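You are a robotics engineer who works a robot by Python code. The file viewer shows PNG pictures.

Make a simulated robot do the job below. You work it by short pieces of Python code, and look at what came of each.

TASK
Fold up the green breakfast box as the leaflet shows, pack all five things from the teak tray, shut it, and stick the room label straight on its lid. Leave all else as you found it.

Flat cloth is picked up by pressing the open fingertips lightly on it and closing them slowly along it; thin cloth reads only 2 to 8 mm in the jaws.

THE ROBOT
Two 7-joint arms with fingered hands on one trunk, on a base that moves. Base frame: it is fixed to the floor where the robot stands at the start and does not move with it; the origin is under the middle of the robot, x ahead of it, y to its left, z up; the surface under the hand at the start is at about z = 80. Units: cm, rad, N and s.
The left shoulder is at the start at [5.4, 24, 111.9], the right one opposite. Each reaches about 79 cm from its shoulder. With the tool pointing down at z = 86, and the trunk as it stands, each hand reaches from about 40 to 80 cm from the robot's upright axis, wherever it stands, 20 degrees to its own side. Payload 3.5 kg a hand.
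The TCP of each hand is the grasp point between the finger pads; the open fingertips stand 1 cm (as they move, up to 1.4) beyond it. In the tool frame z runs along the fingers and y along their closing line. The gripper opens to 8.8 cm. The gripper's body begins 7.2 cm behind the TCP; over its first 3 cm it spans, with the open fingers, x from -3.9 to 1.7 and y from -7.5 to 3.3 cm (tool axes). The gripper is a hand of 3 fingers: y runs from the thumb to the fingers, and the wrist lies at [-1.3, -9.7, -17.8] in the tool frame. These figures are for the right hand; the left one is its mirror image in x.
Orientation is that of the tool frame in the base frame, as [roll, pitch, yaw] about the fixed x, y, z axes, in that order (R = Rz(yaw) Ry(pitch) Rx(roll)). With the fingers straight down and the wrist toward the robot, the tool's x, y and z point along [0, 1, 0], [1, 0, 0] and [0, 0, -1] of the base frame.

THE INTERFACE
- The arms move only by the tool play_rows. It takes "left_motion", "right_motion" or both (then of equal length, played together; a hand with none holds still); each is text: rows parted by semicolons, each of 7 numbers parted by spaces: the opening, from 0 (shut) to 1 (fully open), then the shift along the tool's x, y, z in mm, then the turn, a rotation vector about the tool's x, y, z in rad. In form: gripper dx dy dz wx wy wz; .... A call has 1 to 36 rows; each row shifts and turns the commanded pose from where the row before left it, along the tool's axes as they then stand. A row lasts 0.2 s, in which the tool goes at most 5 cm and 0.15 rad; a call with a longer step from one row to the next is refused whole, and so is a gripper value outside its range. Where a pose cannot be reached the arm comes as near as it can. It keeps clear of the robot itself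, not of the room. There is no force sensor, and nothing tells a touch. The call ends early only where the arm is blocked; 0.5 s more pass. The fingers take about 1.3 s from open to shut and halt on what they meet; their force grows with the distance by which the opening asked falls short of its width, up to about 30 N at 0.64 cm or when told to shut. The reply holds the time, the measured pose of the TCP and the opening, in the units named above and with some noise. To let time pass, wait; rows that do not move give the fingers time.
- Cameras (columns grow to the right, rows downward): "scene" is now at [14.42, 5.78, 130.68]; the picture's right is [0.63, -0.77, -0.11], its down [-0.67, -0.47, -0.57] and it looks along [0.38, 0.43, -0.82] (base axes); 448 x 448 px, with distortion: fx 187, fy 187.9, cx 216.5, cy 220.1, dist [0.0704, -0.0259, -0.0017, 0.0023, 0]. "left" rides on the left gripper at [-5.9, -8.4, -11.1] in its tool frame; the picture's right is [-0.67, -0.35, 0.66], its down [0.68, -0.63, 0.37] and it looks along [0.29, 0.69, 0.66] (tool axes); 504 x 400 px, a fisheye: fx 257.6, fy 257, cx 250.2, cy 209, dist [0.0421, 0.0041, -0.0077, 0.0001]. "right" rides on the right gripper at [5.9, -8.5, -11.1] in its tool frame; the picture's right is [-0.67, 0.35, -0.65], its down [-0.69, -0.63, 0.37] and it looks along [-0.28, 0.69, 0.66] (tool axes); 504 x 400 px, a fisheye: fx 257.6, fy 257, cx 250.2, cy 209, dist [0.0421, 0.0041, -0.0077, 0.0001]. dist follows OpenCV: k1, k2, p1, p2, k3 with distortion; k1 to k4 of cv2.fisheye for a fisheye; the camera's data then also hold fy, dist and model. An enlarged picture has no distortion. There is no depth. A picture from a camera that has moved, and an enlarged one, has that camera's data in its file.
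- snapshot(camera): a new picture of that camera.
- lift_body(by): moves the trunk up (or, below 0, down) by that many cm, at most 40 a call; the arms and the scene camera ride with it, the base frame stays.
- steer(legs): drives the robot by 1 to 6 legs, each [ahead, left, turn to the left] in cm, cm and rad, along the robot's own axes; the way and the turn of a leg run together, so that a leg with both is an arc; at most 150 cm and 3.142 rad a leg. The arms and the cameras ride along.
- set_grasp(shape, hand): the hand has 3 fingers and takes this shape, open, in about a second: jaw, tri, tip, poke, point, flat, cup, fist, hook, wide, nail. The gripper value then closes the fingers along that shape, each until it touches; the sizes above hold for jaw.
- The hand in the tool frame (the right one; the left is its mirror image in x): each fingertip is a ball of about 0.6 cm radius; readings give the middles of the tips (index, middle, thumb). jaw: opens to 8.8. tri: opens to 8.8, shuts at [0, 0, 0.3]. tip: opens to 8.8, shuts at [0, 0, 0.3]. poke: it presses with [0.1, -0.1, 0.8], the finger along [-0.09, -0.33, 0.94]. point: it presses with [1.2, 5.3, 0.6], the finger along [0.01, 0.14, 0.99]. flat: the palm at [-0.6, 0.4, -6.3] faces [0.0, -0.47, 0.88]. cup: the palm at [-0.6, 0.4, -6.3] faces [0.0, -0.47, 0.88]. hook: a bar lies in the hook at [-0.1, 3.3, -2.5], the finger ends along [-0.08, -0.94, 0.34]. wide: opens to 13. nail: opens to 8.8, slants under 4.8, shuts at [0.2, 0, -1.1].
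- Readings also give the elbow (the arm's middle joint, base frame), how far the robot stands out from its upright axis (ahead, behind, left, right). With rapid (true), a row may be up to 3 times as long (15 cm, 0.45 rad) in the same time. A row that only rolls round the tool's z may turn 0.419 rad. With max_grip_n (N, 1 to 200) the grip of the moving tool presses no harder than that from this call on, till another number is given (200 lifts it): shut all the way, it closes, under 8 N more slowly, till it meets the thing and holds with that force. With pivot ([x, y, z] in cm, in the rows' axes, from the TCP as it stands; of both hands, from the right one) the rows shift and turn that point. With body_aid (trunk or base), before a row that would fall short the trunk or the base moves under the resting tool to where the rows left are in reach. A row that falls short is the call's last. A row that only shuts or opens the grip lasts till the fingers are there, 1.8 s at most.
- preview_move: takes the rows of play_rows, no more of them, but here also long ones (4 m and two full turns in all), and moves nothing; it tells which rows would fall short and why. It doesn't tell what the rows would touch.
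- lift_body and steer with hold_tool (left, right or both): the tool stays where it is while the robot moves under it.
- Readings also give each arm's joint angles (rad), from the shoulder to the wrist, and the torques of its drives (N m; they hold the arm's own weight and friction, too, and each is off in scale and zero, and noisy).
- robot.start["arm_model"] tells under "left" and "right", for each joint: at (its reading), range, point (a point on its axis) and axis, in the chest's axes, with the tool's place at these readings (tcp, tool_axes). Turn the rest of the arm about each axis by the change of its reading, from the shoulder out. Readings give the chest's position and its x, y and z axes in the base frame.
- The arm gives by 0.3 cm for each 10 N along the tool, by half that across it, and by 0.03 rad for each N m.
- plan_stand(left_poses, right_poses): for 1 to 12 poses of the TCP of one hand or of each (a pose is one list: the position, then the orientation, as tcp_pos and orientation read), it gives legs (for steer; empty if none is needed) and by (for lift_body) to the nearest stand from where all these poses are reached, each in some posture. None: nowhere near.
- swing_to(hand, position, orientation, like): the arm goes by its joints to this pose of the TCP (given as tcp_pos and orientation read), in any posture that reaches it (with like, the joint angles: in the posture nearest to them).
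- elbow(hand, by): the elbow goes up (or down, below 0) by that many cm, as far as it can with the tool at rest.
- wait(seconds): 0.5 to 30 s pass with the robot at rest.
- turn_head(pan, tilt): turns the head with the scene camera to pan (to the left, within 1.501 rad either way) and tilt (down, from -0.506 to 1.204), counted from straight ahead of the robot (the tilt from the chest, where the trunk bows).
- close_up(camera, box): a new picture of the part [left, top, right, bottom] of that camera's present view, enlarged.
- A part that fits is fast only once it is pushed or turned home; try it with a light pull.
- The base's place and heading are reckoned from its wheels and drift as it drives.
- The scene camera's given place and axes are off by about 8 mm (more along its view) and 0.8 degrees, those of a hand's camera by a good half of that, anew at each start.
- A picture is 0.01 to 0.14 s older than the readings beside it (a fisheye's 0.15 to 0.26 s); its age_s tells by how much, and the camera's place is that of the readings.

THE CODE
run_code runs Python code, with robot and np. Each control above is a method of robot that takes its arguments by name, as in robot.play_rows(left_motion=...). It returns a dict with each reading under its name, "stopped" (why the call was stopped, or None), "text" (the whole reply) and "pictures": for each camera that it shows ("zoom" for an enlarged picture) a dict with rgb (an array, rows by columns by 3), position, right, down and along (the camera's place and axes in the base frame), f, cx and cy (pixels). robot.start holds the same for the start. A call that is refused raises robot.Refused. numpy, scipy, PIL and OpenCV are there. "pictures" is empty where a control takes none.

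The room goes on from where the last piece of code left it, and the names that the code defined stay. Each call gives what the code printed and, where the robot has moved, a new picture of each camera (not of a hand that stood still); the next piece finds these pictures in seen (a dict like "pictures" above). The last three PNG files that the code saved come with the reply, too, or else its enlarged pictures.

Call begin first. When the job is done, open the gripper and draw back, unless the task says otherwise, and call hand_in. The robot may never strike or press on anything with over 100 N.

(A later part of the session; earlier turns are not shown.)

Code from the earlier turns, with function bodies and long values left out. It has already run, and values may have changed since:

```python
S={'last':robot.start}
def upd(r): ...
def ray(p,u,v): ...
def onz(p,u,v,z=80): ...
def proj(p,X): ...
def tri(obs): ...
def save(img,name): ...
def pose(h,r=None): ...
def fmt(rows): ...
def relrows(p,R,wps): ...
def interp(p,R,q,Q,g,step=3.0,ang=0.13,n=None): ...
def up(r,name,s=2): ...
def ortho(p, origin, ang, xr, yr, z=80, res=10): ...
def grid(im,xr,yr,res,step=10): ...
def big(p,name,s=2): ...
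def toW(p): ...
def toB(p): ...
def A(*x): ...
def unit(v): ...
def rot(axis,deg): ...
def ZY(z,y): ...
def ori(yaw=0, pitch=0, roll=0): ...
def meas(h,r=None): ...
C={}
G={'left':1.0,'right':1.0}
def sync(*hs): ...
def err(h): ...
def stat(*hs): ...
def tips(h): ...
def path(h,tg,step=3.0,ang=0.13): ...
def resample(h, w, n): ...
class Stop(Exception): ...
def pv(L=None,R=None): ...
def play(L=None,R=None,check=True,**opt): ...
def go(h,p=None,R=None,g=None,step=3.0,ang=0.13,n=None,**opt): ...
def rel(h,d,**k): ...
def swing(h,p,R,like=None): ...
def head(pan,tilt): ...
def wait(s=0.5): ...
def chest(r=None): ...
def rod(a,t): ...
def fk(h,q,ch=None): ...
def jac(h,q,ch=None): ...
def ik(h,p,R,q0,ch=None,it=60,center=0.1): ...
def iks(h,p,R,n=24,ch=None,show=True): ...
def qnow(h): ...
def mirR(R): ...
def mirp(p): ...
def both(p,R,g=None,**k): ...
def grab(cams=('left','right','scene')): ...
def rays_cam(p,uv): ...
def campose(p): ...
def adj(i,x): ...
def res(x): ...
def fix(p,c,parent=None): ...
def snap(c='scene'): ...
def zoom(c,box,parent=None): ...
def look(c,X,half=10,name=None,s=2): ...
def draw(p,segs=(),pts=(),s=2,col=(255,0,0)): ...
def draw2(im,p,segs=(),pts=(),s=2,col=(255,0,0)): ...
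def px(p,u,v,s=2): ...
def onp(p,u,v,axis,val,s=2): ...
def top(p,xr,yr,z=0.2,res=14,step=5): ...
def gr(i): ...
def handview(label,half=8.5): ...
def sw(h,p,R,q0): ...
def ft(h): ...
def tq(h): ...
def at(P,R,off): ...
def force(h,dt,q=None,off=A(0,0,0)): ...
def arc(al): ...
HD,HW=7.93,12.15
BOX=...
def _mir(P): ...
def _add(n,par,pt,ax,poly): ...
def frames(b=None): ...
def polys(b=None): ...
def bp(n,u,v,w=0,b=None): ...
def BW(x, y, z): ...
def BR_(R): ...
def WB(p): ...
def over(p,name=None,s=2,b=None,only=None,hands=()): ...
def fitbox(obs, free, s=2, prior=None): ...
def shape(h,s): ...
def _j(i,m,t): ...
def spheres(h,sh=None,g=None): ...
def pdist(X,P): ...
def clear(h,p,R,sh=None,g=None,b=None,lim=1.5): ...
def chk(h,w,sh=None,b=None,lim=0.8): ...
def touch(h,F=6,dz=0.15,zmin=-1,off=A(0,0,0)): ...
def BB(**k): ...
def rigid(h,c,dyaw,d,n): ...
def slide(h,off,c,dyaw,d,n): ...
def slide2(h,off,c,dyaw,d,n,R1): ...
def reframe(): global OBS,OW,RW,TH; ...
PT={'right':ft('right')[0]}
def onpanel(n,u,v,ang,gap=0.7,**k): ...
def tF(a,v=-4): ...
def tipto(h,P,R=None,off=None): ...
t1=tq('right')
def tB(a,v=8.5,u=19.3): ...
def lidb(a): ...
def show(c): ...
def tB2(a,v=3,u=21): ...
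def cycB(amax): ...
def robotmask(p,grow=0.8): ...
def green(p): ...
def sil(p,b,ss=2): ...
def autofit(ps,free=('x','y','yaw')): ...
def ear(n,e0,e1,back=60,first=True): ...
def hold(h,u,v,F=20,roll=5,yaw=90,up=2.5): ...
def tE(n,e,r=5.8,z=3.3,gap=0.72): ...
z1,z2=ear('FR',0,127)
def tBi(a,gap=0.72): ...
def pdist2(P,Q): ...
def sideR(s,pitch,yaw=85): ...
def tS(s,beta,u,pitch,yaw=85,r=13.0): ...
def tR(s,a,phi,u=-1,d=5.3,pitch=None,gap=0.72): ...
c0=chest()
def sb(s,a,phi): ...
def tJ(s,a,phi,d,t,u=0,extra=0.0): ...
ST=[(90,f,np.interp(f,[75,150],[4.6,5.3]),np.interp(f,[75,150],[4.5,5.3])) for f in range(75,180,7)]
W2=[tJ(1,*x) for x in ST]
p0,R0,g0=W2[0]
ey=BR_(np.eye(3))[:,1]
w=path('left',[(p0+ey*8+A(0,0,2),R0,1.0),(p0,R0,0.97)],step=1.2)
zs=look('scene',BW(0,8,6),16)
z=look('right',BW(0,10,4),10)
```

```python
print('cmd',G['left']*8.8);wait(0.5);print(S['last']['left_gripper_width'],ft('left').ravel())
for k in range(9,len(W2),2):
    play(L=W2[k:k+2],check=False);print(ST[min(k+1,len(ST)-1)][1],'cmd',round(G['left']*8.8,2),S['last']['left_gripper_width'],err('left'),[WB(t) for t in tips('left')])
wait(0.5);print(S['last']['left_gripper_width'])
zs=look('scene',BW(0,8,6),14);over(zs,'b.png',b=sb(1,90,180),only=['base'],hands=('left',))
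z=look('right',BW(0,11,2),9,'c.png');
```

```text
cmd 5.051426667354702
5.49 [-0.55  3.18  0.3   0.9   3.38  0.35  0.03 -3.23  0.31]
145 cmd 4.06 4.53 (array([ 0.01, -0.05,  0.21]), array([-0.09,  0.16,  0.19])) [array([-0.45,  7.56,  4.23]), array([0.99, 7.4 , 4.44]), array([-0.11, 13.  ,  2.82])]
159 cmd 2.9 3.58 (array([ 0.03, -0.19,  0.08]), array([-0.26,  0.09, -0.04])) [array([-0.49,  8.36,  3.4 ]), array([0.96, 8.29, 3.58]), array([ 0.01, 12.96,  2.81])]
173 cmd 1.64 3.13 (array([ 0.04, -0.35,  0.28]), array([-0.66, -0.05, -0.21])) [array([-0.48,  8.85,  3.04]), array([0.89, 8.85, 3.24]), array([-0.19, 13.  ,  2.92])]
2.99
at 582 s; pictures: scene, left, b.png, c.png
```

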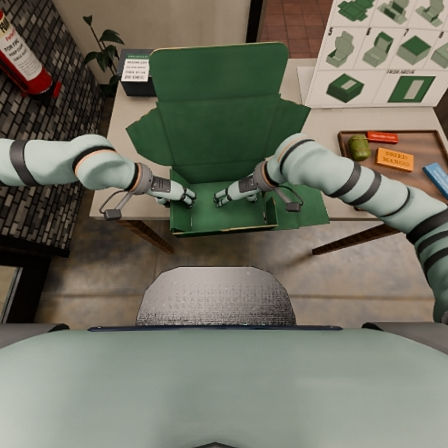

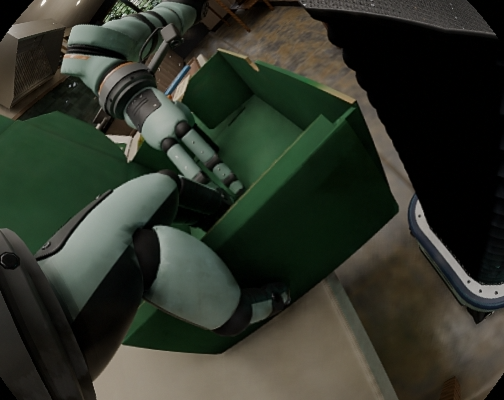

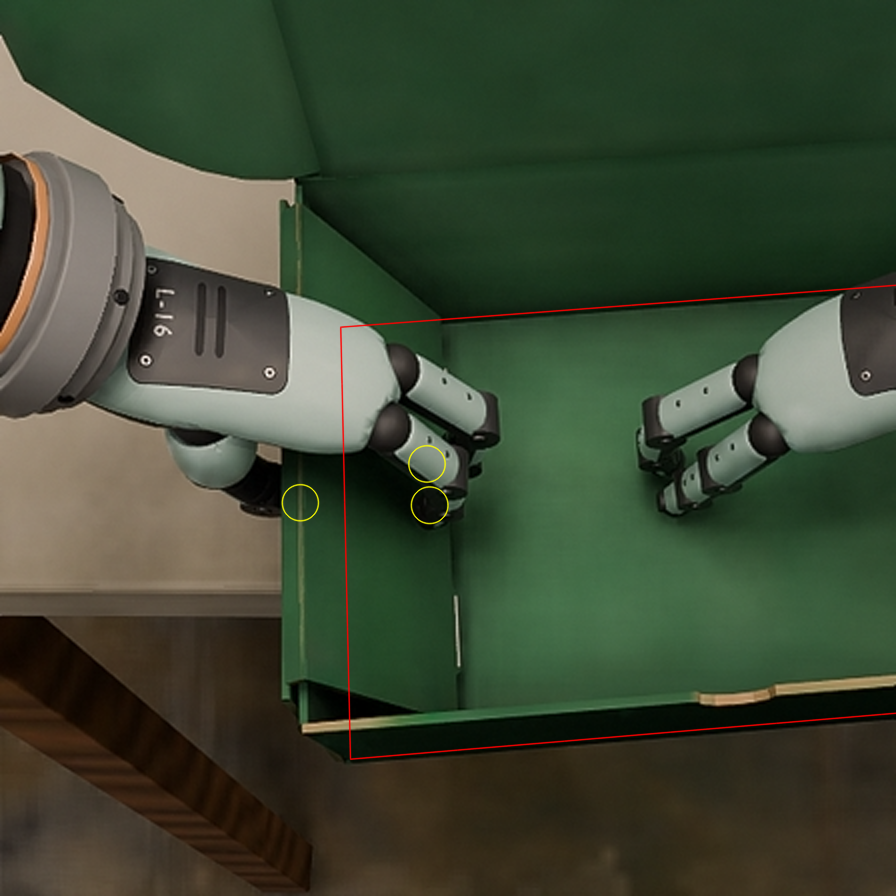

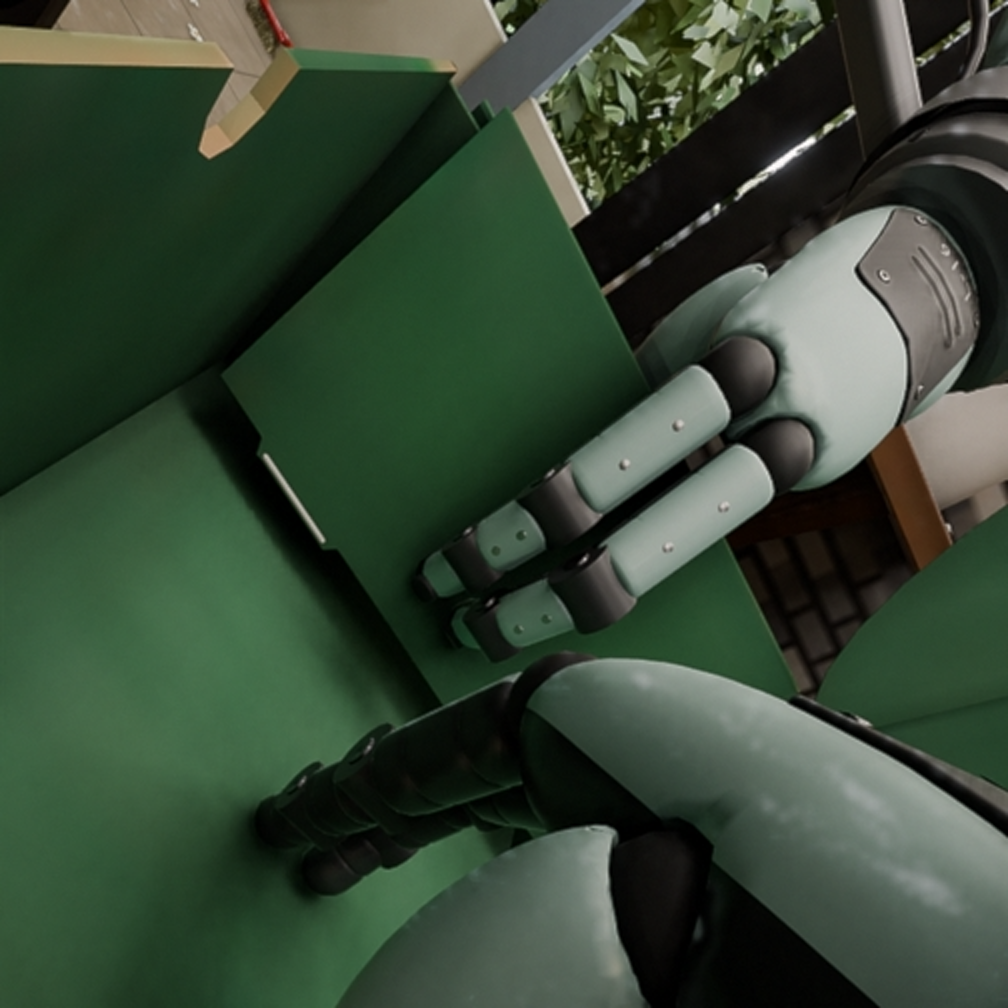

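```python
p,R,g=tJ(1,90,180,5.5,5.5)
go('left',p,R,g=0.08,n=4,check=False);wait(1.0)
print(S['last']['left_gripper_width'],err('left'),[WB(t) for t in tips('left')],err('right'))
zs=look('scene',BW(0,8,6),14);over(zs,'b.png',b=sb(1,90,180),only=['base'],hands=('left',))
z=look('right',BW(-3,10,1),5,'c.png');
```

```text
2.9 (array([-0.02, -0.55,  0.61]), array([-1.2 , -0.56, -0.04])) [array([-0.51,  9.02,  3.06]), array([0.98, 9.03, 3.22]), array([-0.08, 12.87,  3.19])] (array([ 0.03, -0.09,  0.9 ]), array([ 0.22, -0.43,  0.2 ]))
at 587 s; pictures: scene, b.png, c.png
```

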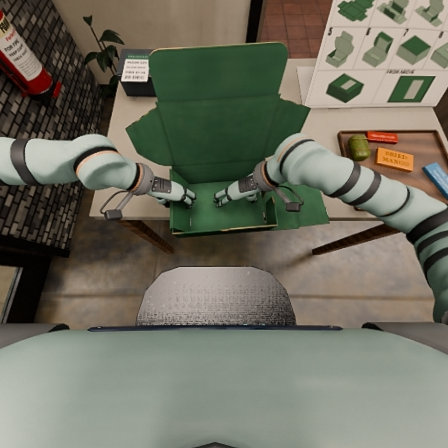

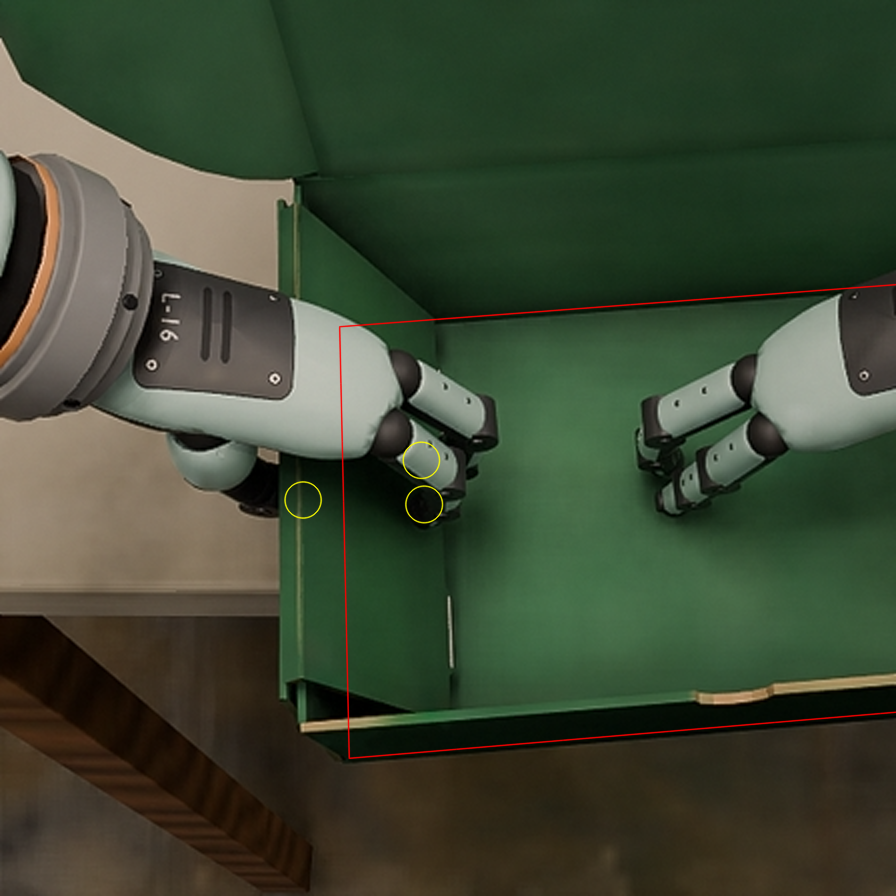

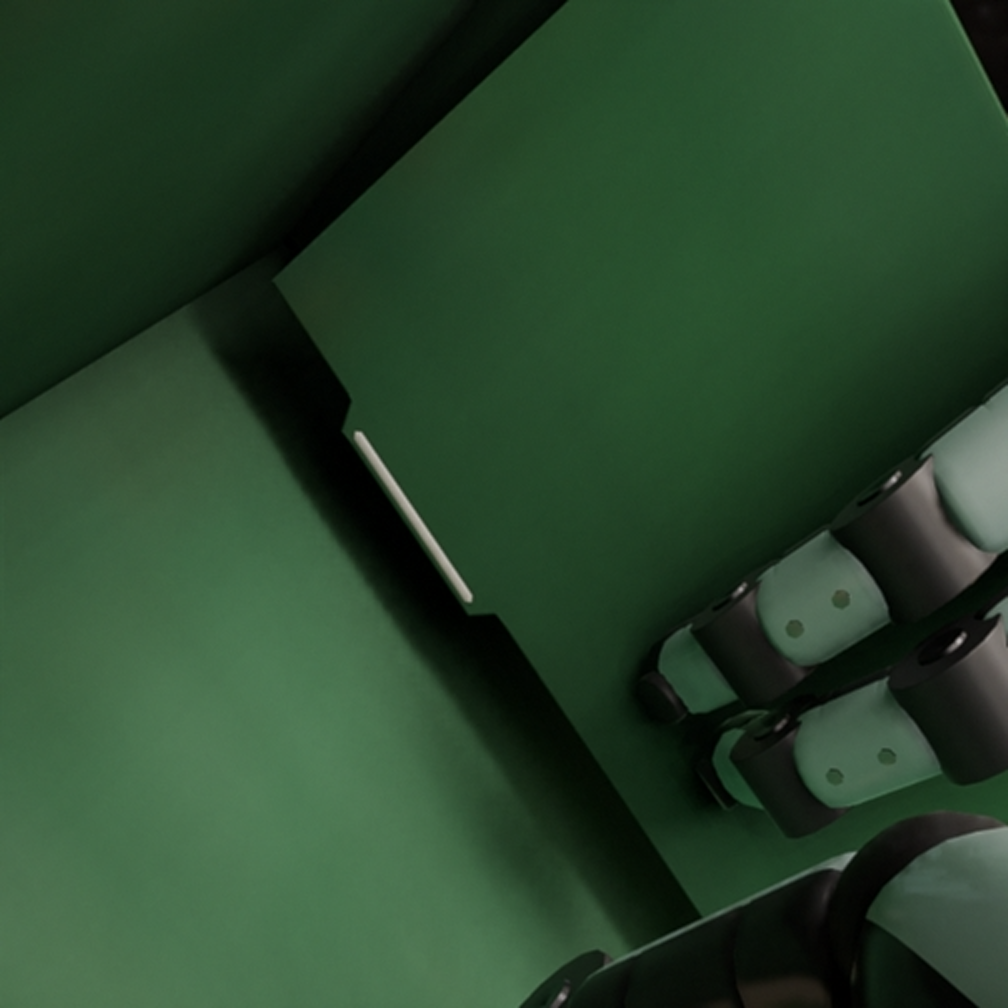

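```python
za=look('scene',BW(-7.5,11,6),4,'a.png')
zb=look('scene',BW(7.5,11,6),4,'b.png')
zc=look('left',BW(-8,12,7),3,'c.png')
print(force('left',tq('left')*0))
```

```text
[0. 0. 0.]
at 591 s; pictures: a.png, b.png, c.png
```

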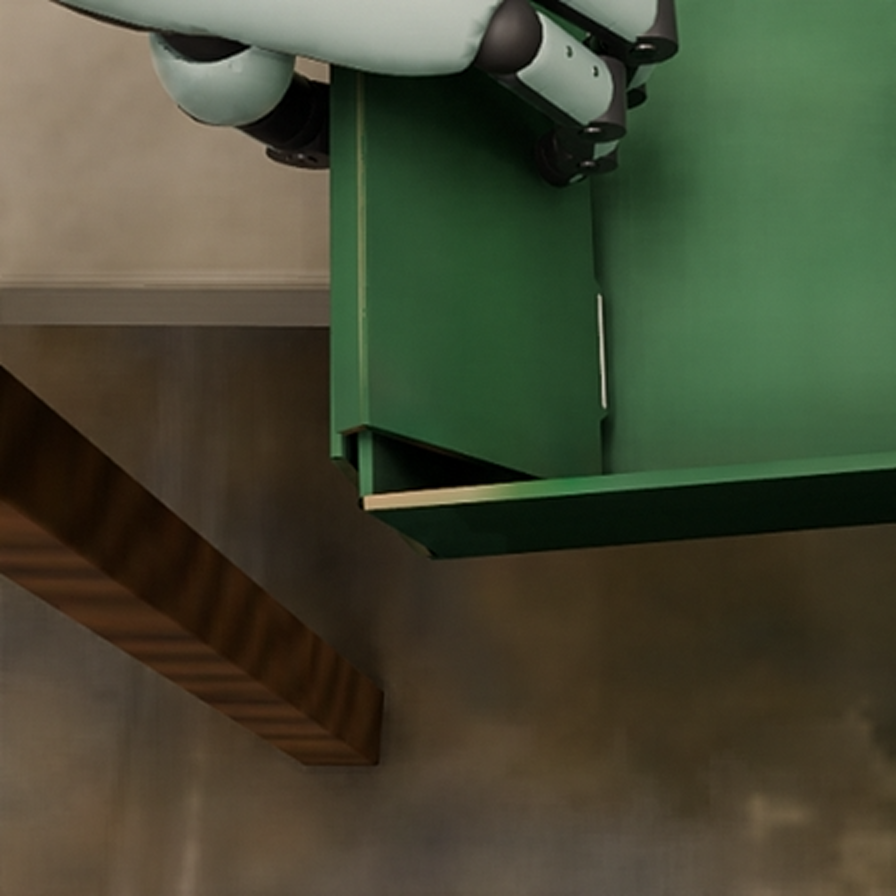

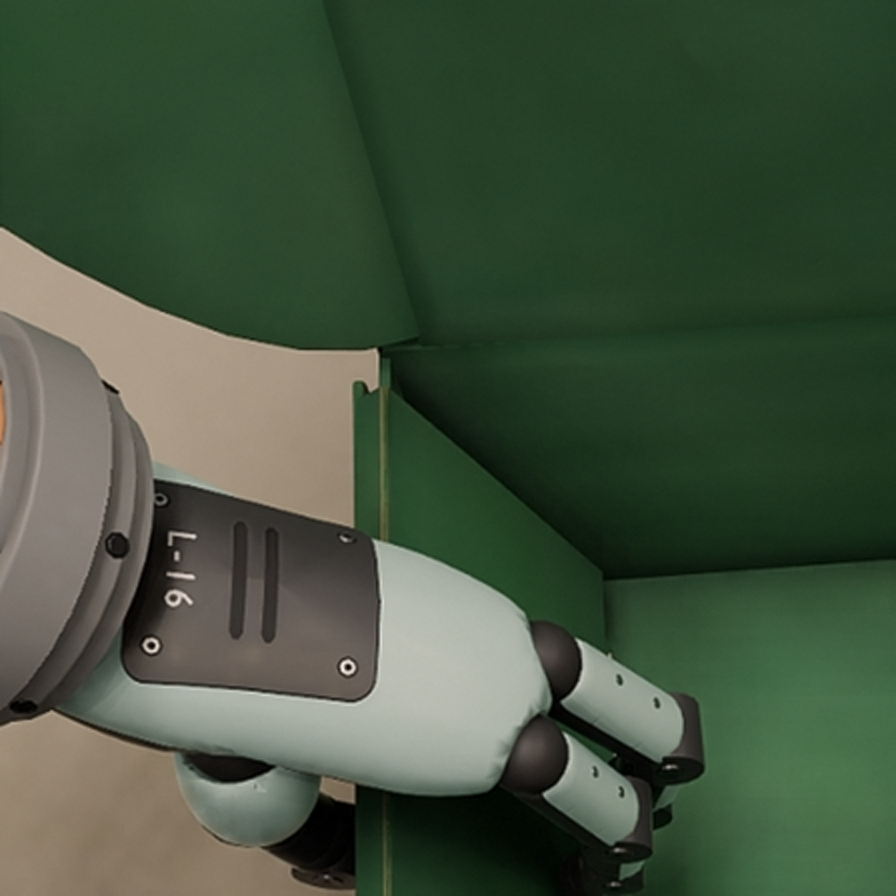

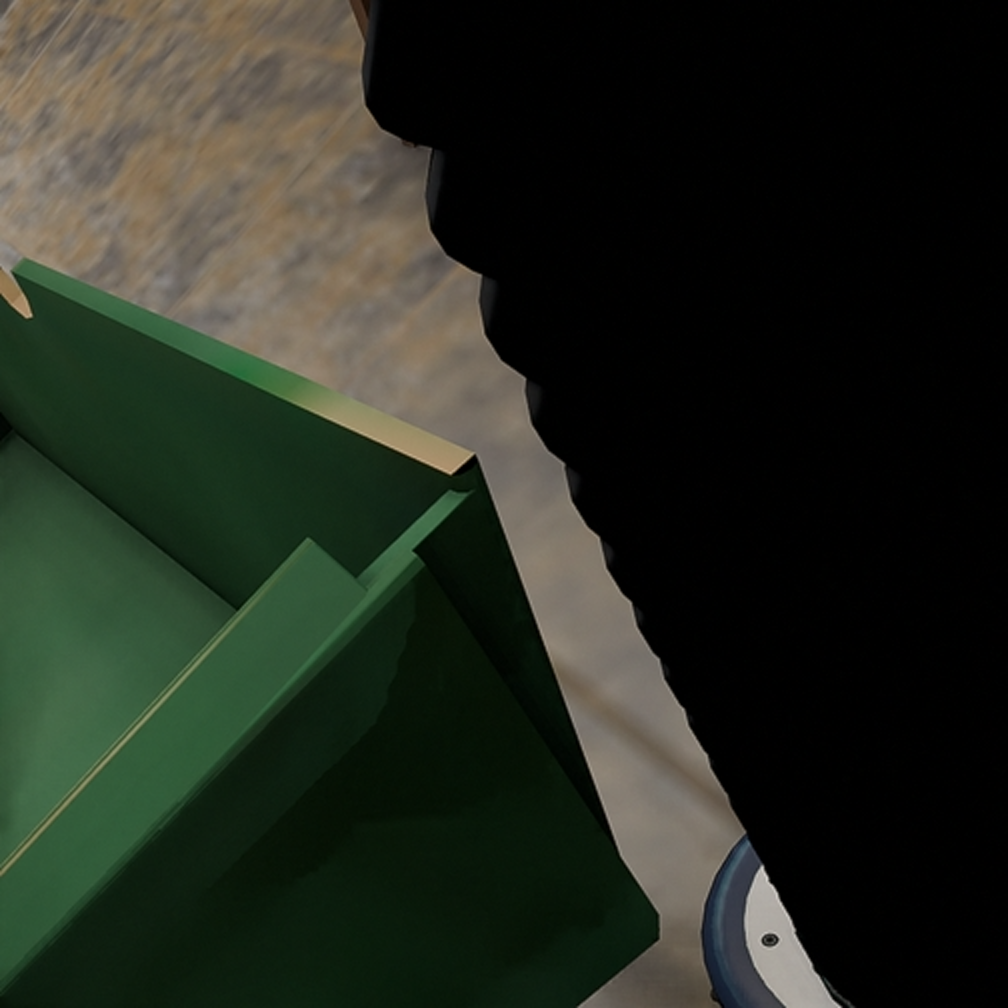

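```python
play(L=[tJ(1,90,f,5.3,5.3,extra=e) for f,e in ((165,1.2),(155,0.8),(145,0.8),(135,0.8),(125,1.0),(115,1.2))],check=False);wait(0.5)
p,R=C['left']
w=path('left',[(p+ey*0.8,R,1.0),(p+ey*2.5+A(0,0,4),R,1.0),(p+ey*6+A(0,0,8),R,1.0)],step=1.0);play(L=w);wait(0.5)
zs=look('scene',BW(0,8,6),14);over(zs,'b.png',b=sb(1,80,125))
z=look('left',BW(-3,12,5),9);over(z,'a.png',b=sb(1,80,125),only=['L','L1','L2','F']);stat()
```

```text
left p [-2.22 14.45 12.71] z [ 0.04 -0.51 -0.86] y [ 0.07 -0.86  0.51] err [-0.05  0.04 -0.11] [-0.13 -0.07  0.08] w 8.63 
    q [ 0.6   1.51 -0.69  2.31 -0.85  0.62  1.72] elb [-20.24  53.14  29.34]
right p [ 0.01 -5.38  1.01] z [ 0.09  0.03 -1.  ] y [-0.09  1.    0.02] err [ 0.02 -0.11  0.92] [ 0.32 -0.24  0.39] w 7.91 
    q [ 0.76  0.8  -0.81  2.15  1.6  -1.36 -0.12] elb [-11.4  -41.1   14.14]
at 600 s; pictures: scene, left, b.png, a.png
```

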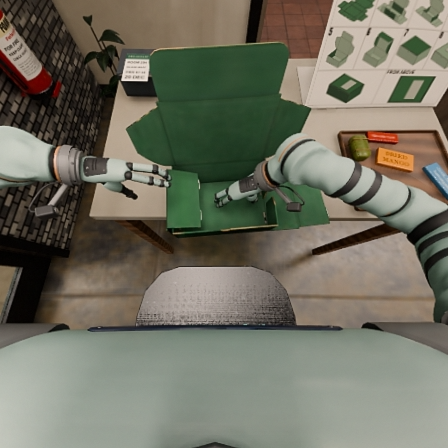

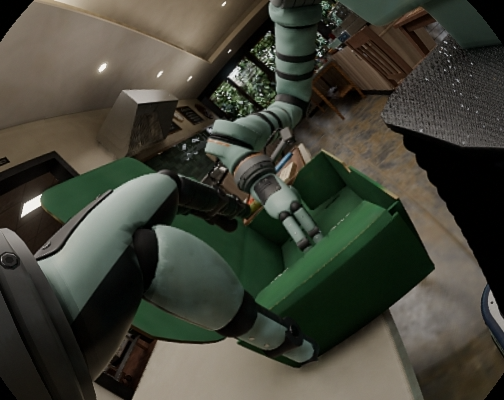

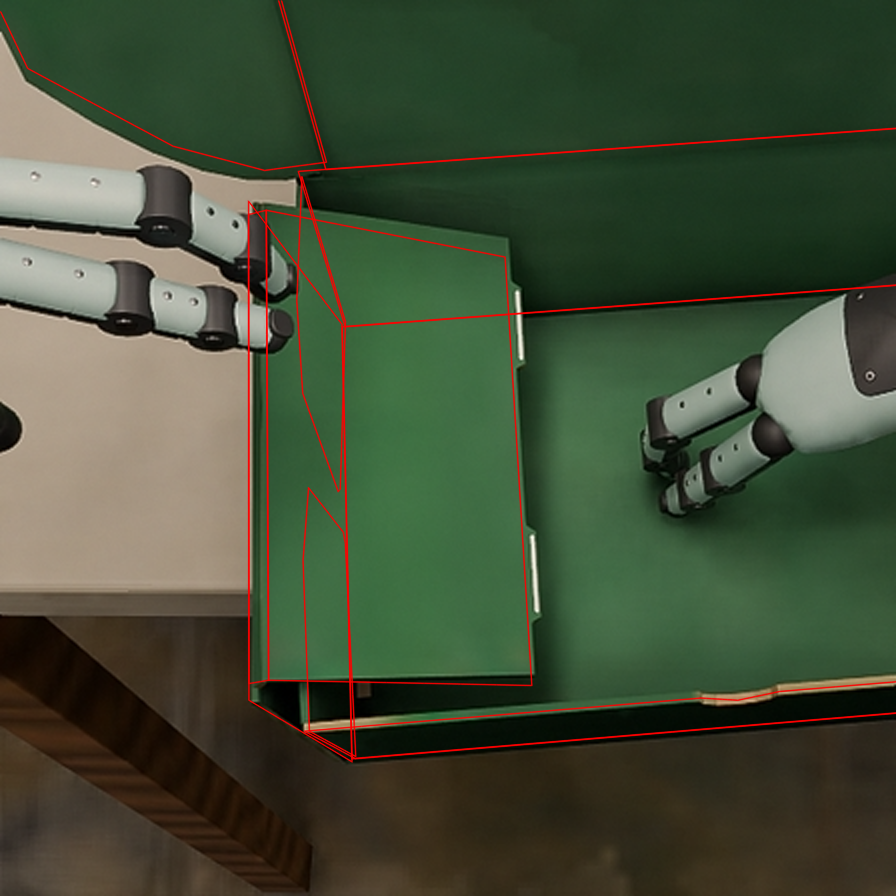

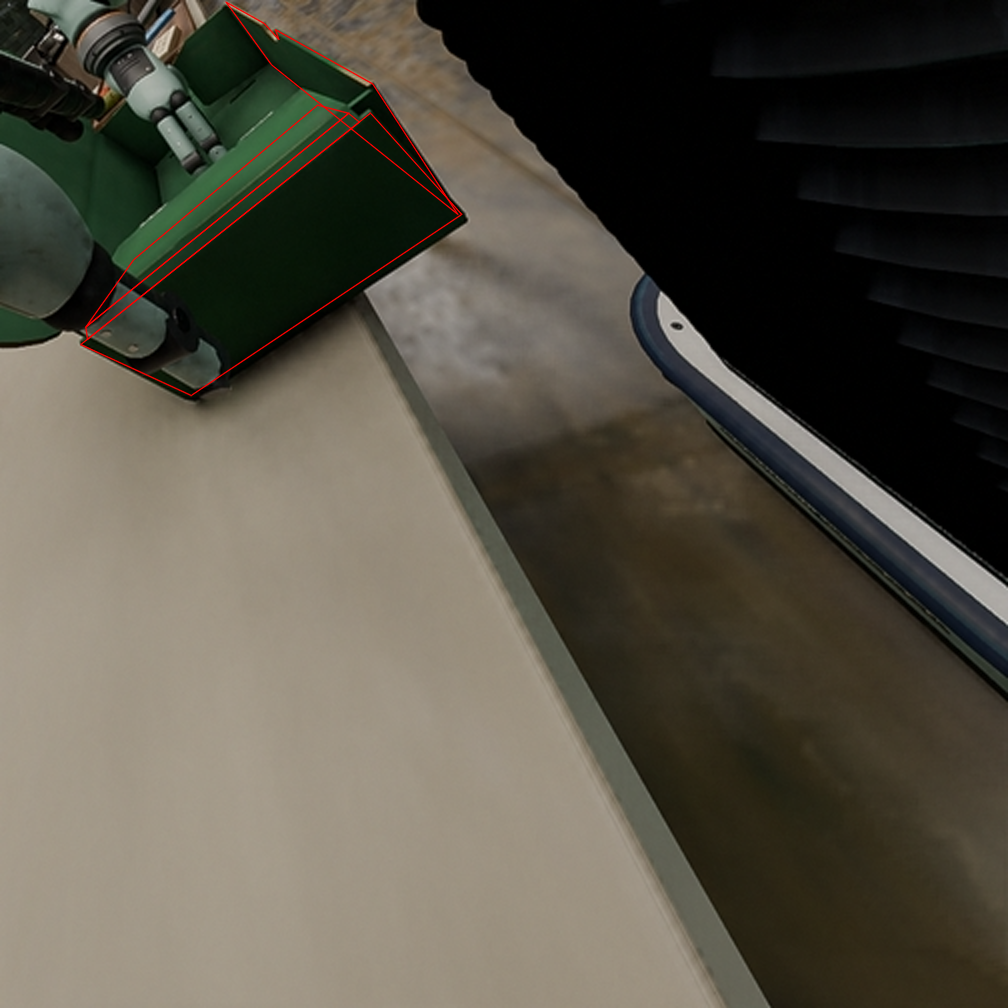

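```python
BOX.update(L=81,L1=58,L2=60,F=84,B=83)
shape('left','point');wait(0.5);PT['left']=ft('left')[0]
def tW(n,a,s=1,v=10.3,z=6.4,gap=0.72):
    h='left' if s>0 else 'right';k=-1 if n=='F' else 1
    R=BR_(ori(-s*(72 if n=='F' else 100),28))
    return (at(bp(n,k*(HD+z),s*v,-gap,BB(**{n:a})),R,PT[h]),R,1)
for n in 'FB':
    for a in (75,92):
        p,R,_=tW(n,a);print(n,a,clear('left',p,R,b=BB(**{n:max(a,84)}),lim=1),ik('left',p,R,qnow('left'))[:3])
w=path('left',[tipto('left',BW(-6,19,13),BR_(ori(-78,28))),tipto('left',BW(-11,17,8),BR_(ori(-72,28))),tW('F',74)]);chk('left',w,lim=1);play(L=w)
t1=tq('left')
for a in (82,86,89,92,94):
    play(L=[tW('F',a)]*2,check=False);print(a,force('left',tq('left')-t1),err('left')[0],ft('left')[0])
z1=look('scene',BW(0,0,6),18)
play(L=[tW('F',a) for a in (92,90,88,86,84,82,80,78,74)]);wait(0.5)
z2=look('scene',BW(0,0,6),18)
over(z1,'a.png',b=BB(F=90),only=['F','FR']);over(z2,'b.png',b=BB(F=90),only=['F','FR']);
```

```text
F 75 {'F:idx': 0.9} (array([ 0.33,  1.53, -1.1 ,  2.51, -0.48, -0.21,  1.32]), np.float64(7.987001749231421), np.float64(0.0))
F 92 {'F:idx': -0.1, 'FL:idx': 0.4, 'L:idx': 0.6, 'L:mid': 0.5, 'L1:idx': 0.7, 'L1:mid': 0.5, 'L2:idx': 0.4} (array([ 0.44,  1.53, -1.13,  2.51, -0.44, -0.19,  1.36]), np.float64(5.873867436784227), np.float64(0.0))
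B 75 {} (array([ 0.93,  1.06, -0.98,  1.57, -1.01,  1.12,  1.3 ]), np.float64(2.4643015559544177e-14), np.float64(0.9466011062153021))
B 92 {'B:idx': 0.1, 'BL:idx': 0.6, 'L:idx': 0.8, 'L:thumb': -0.1, 'L1:idx': 0.9, 'L1:thumb': 0.5, 'L2:idx': 0.6, 'L2:thumb': 0.9, 'LID:idx': 0.4, 'WL:idx': 0.6} (array([ 0.9 ,  1.1 , -0.97,  1.66, -1.  ,  1.07,  1.34]), np.float64(1.3151044248623948e-14), np.float64(0.8502035843435363))
clear left {}
left hand would fall short: row 7, 8, 10 (row 7: joint 1, 4 at its end (1 is at the shoulder); short by 0.9 cm and 0.017 rad; another posture of the arm reaches the last pose; with body_aid the robot looks for a place from which the rows are in reach)
left fingertips at the last pose, as now bent (base frame): [[5.0, 27.2, 86.0], [1.0, 33.8, 87.5], [2.3, 29.3, 86.7]]
Traceback (most recent call last):
  File "code81", line 11, in <module>
    w=path('left',[tipto('left',BW(-6,19,13),BR_(ori(-78,28))),tipto('left',BW(-11,17,8),BR_(ori(-72,28))),tW('F',74)]);chk('left',w,lim=1);play(L=w)
                                                                                                                                            ~~~~^^^^^
Stop: preview
at 605 s; pictures: scene, left
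```

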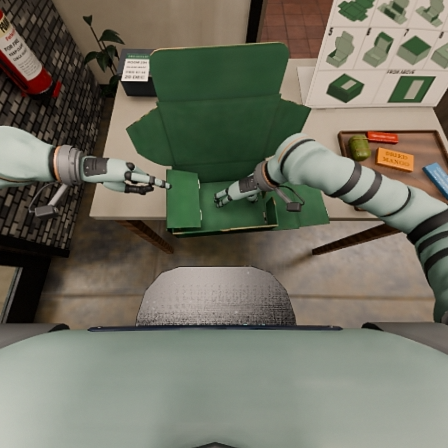

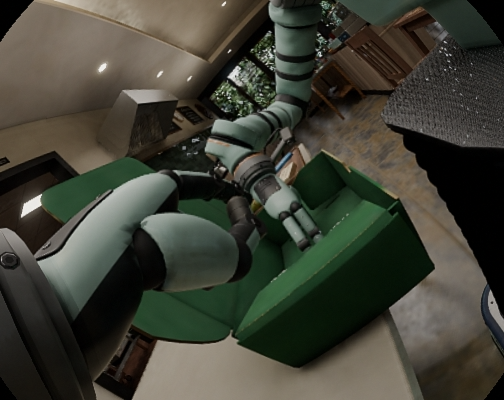

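```python
rel('right',(0,0,0.9),n=3,check=False);rel('right',(0,0,1.2),n=2,check=False)
r=upd(robot.steer(legs=[[-8,0,0]],hold_tool='both'));print(r['stopped'],r['robot x, y, heading']);wait(0.5)
stat();sync()
zs=look('scene',A(3,0,8),30);autofit([zs],('x','y','yaw','B'));over(zs,'b.png')
hold('right',0.5,-4,20,up=0)
```

```text
None [-21.97, 7.06, 0.416]
left p [-1.89 14.51 12.65] z [ 0.04 -0.51 -0.86] y [ 0.07 -0.86  0.51] err [ 0.28  0.1  -0.17] [-0.18 -0.07  0.25] w 8.04 
    q [ 0.81  1.33 -0.78  2.02 -0.93  0.8   1.71] elb [-23.57  51.17  26.75]
right p [-0.06 -5.34  2.4 ] z [ 0.08  0.03 -1.  ] y [-0.09  1.    0.02] err [-0.04 -0.07  0.21] [0.11 0.14 0.2 ] w 8.25 
    q [ 0.92  0.75 -0.79  1.86  1.77 -1.38 -0.28] elb [-15.68 -38.87  16.32]
fit {'x': -0.98, 'y': -1.24, 'yaw': 4.65, 'B': 82.13}
clear right {}
hold [  1.62  -1.22 -19.16] [-0.05  0.24  0.97] [0.95 0.95 0.83]
at 613 s; pictures: scene, right, b.png
```

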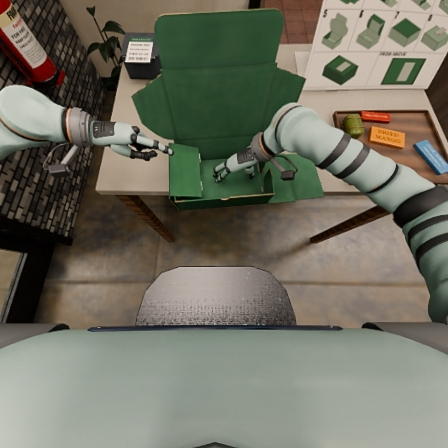

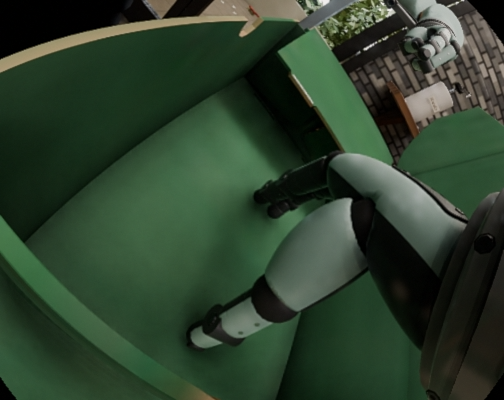

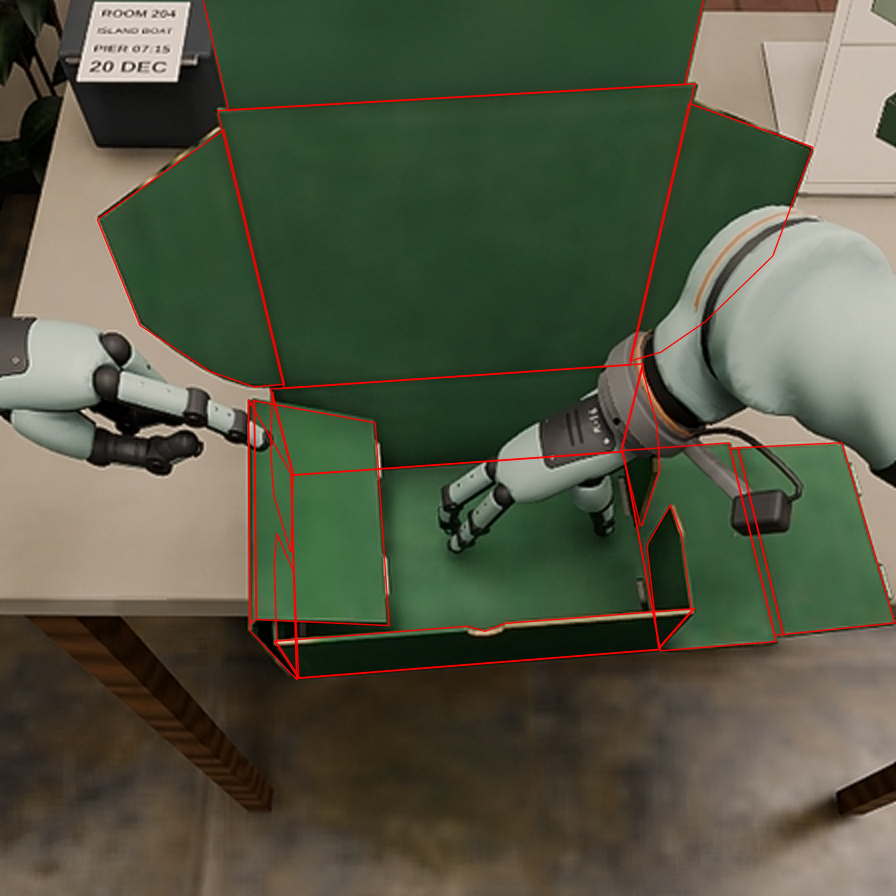

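```python
w=path('left',[tipto('left',BW(-6,19,13),BR_(ori(-78,28))),tipto('left',BW(-11,17,8),BR_(ori(-72,28))),tW('F',74)]);chk('left',w,lim=1);play(L=w)
t1=tq('left')
for a in (82,86,89,92,94):
    play(L=[tW('F',a)]*2,check=False);print(a,force('left',tq('left')-t1),err('left')[0],ft('left')[0])
z1=look('scene',BW(0,0,6),16)
play(L=[tW('F',a) for a in (92,90,88,86,84,82,80,78,74)]);wait(0.5)
z2=look('scene',BW(0,0,6),16)
over(z1,'a.png',b=BB(F=90),only=['F','FR']);over(z2,'b.png',b=BB(F=90),only=['F','FR']);
```

```text
clear left {}
82 [0.22 0.03 0.51] [-0.2  -0.08  0.11] [-1.18  5.26 -0.06]
86 [-0.13  0.11  0.95] [-0.14 -0.07  0.14] [-1.18  5.26 -0.06]
89 [ 0.96 -1.03  0.16] [-0.21 -0.06  0.2 ] [-1.18  5.26 -0.06]
92 [ 1.36 -1.34 -0.28] [-0.31 -0.12  0.13] [-1.18  5.26 -0.06]
94 [ 1.38 -0.99  0.16] [-0.2  -0.15  0.1 ] [-1.22  5.27  0.03]
at 623 s; pictures: scene, left, a.png, b.png
```

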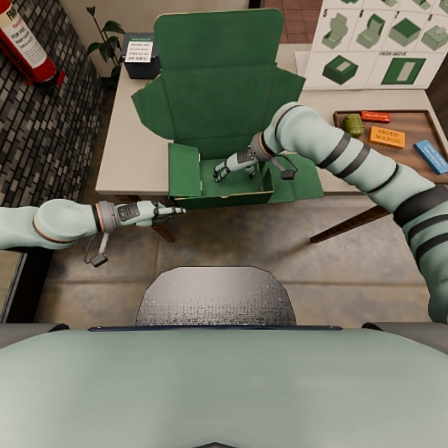

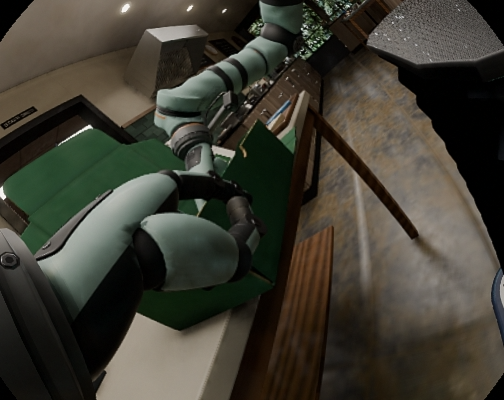

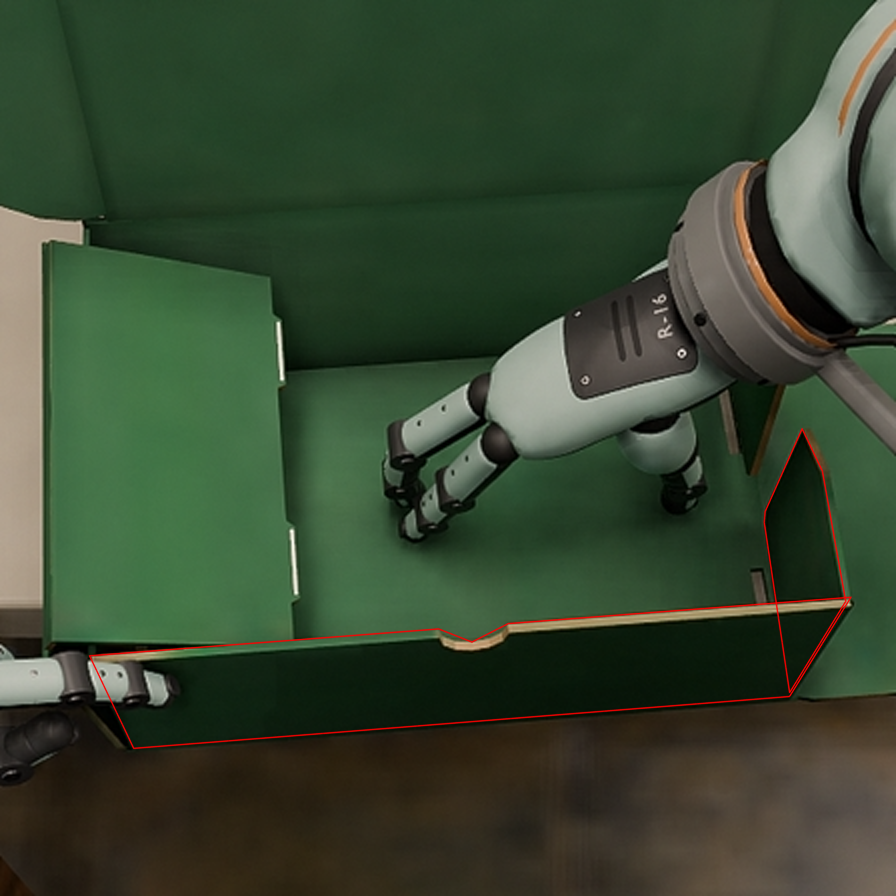

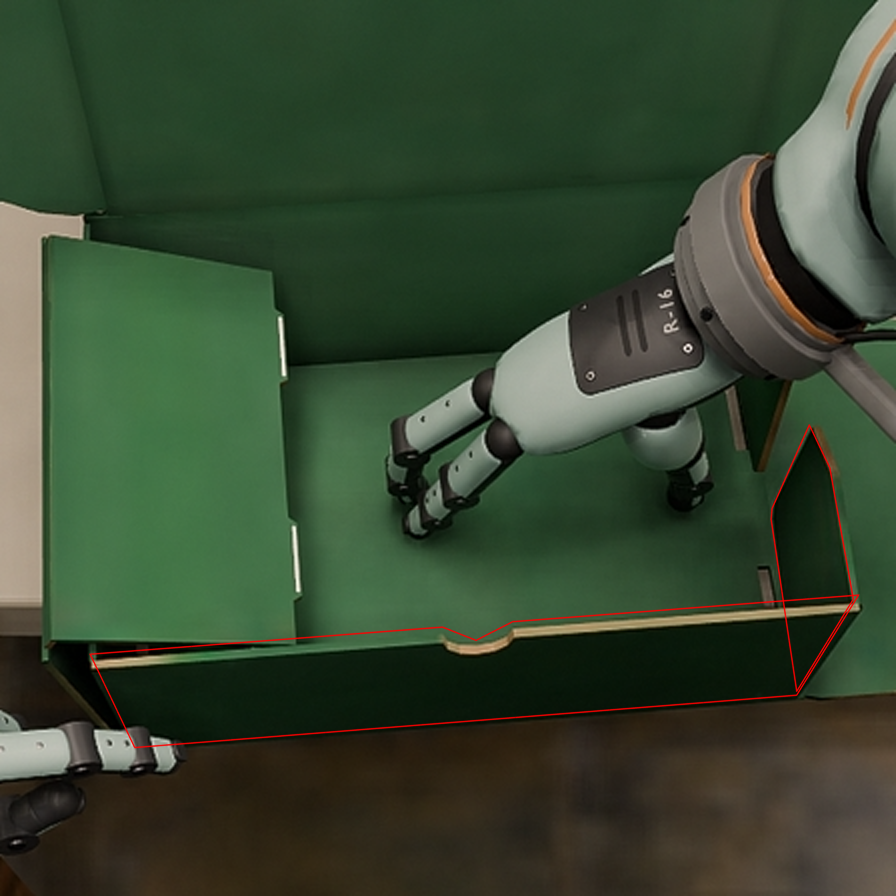

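```python
for a in (84,92,96,99):
    play(L=[tW('F',a)]*2,check=False);print(a,force('left',tq('left')-t1),err('left')[0],ft('left')[0])
play(L=[tW('F',a) for a in (96,94,92,90,88,86,82,74)]);BOX['F']=88
w=path('left',[tipto('left',BW(-11,20,8)),tipto('left',BW(2,23,7),BR_(ori(-90,28))),tipto('left',BW(11.5,21,6.5),BR_(ori(-100,28))),tW('B',70)]);chk('left',w,lim=1);play(L=w)
t1=tq('left')
for a in (80,86,90,93,96):
    play(L=[tW('B',a)]*2,check=False);print(a,force('left',tq('left')-t1),err('left')[0],ft('left')[0])
z1=look('scene',A(3,0,10),28);autofit([z1],('x','y','yaw','B'))
play(L=[tW('B',a) for a in (94,92,90,88,86,84,82,78,72)]);wait(0.5)
z2=look('scene',A(3,0,10),28);autofit([z2],('B',))
z2=look('scene',BW(0,0,6),16);over(z2,'b.png',b=BB(F=90),only=['F','FR','B','base']);
```

```text
84 [ 0.62 -1.33 -0.25] [-0.34 -0.16  0.16] [-1.01  5.33 -0.08]
92 [ 0.31 -0.14  1.07] [-0.24 -0.06  0.12] [-1.22  5.19 -0.02]
96 [ 1.88 -1.01  1.76] [-0.23 -0.15  0.06] [-1.22  5.19 -0.02]
99 [ 4.27 -1.66 -0.81] [-0.39 -0.07  0.12] [-1.32  5.09 -0.04]
clear left {}
80 [ 0.89 -0.96 -0.06] [-0.25  0.04  0.06] [-1.22  5.27 -0.07]
86 [ 0.15 -0.76 -0.53] [-0.33 -0.08  0.21] [-1.22  5.27 -0.07]
90 [-0.34 -0.24 -0.02] [-0.2  -0.01  0.18] [-1.05  5.3   0.  ]
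93 [-3.59  0.98 -0.67] [-0.04  0.02  0.08] [-1.    5.29 -0.11]
96 [-5.66 -1.28 -2.31] [-0.   -0.01  0.26] [-1.03  5.12 -0.02]
fit {'x': -1.13, 'y': -0.99, 'yaw': 4.92, 'B': 91.63}
fit {'B': 91.74}
at 646 s; pictures: scene, left, b.png
```

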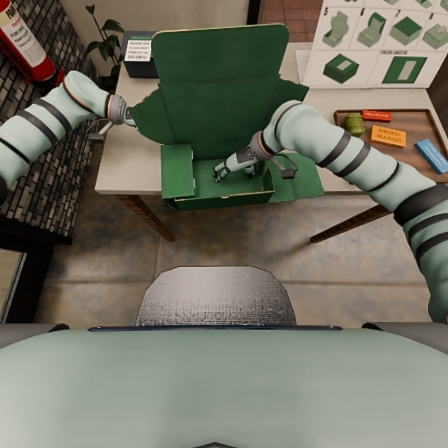

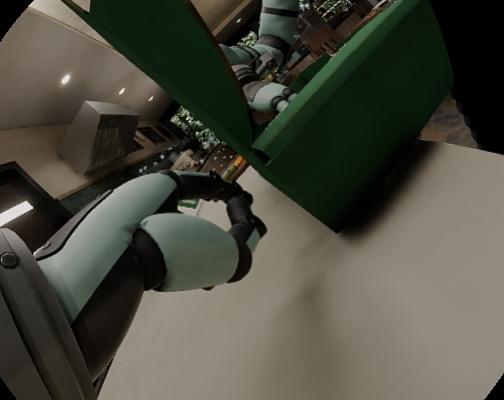

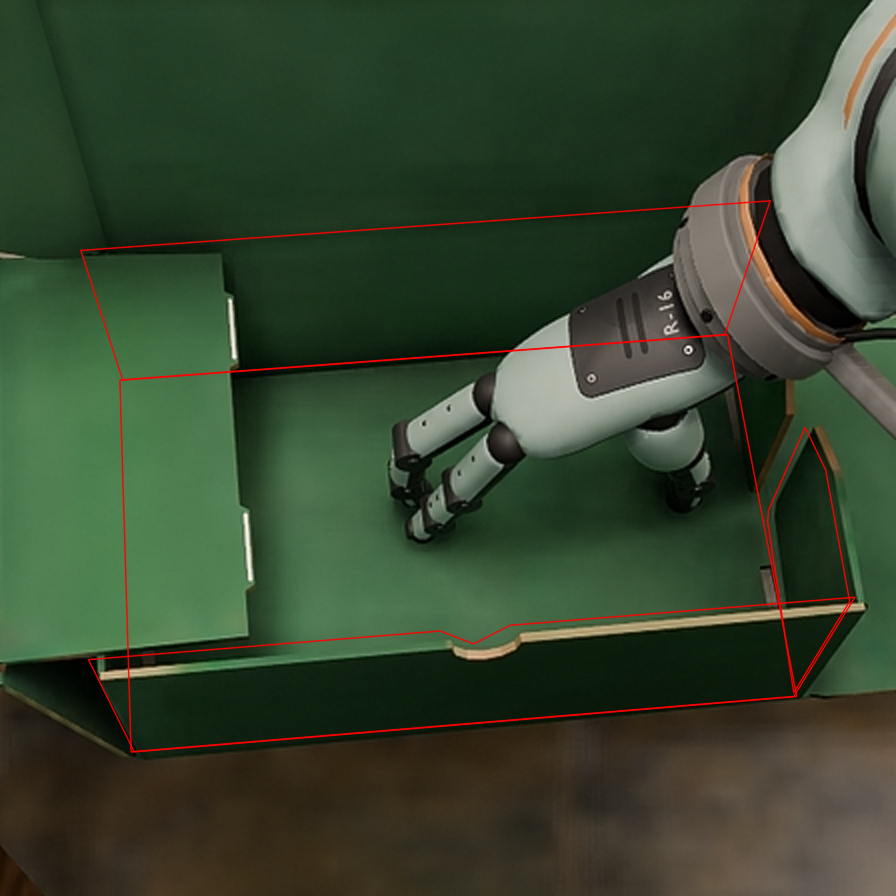

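```python
BOX.update(x=-1.15,y=-1.25,yaw=5.0,L=70,L1=58,L2=60,F=88,B=91)
zs=look('scene',A(3,0,8),30);autofit([zs],('x','y','yaw','L','L2'))
def tJ(s,a,phi,d,t,u=0,extra=0.0,gt=0.72):
    n='L' if s>0 else 'R';b=sb(s,a,phi)
    Pf=bp(n+'2',u,s*(20.65+d),-0.75,b);Pt=bp(n,u,s*(20.05-t),-gt,b)
    y=unit(Pf-Pt);ax=BR_(np.eye(3))[:,0]*s;z=np.cross(ax,y);R=np.stack([ax,y,z],1)
    sep=np.linalg.norm(Pf-Pt);g=float(np.clip((sep-1.2+extra)/8.8,0,1));e=g*8.8+1.2-sep
    return ((Pf+Pt)/2-z*0.22+y*max(e,0)/2,R,g)
w=path('left',[tipto('left',BW(11.5,22,6.5)),tipto('left',BW(1,23,10),BR_(ori(-90,35)))]);chk('left',w,lim=1);play(L=w)
shape('left','jaw')
p0,R0,g0=tJ(1,90,105,4.9,4.6,extra=2);ey=BR_(np.eye(3))[:,1];print(g0)
w=path('left',[(p0+ey*7+A(0,0,1.5),R0,1.0),(p0+ey*3+A(0,0,0.3),R0,g0)],step=1.5)+[(p0+ey*d_,R0,g0) for d_ in (2.2,1.5,0.9,0.4,0)]
chk('left',w[:-5],lim=0.8);play(L=w)
zs=look('scene',BW(0,8,6),12);over(zs,'a.png',b=sb(1,90,118),only=['base','L'],hands=('left',))
ST=[(90,f,np.interp(f,[75,150],[4.6,5.3]),np.interp(f,[75,150],[4.5,5.3])) for f in (112,119,126,133,140,147,154,160)]
play(L=[tJ(1,*x) for x in ST]);wait(0.5)
print(G['left']*8.8,S['last']['left_gripper_width'],err('left'),[WB(t) for t in tips('left')])
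za=look('scene',BW(-7.5,11,6),4,'b.png');zc=look('left',BW(-8,12,7),3,'c.png')
```

```text
fit {'x': -1.26, 'y': -1.13, 'yaw': 5.62, 'L': 68.3, 'L2': 63.11}
clear left {}
0.9464217162685132
clear left {}
2.6804852709752147 7.05 (array([-0.11, -0.57,  0.66]), array([-1.04, -0.33, -0.42])) [array([-0.72,  5.95,  4.4 ]), array([0.71, 6.56, 4.18]), array([-0.19, 13.46,  2.88])]
at 661 s; pictures: scene, left, a.png, b.png, c.png
```

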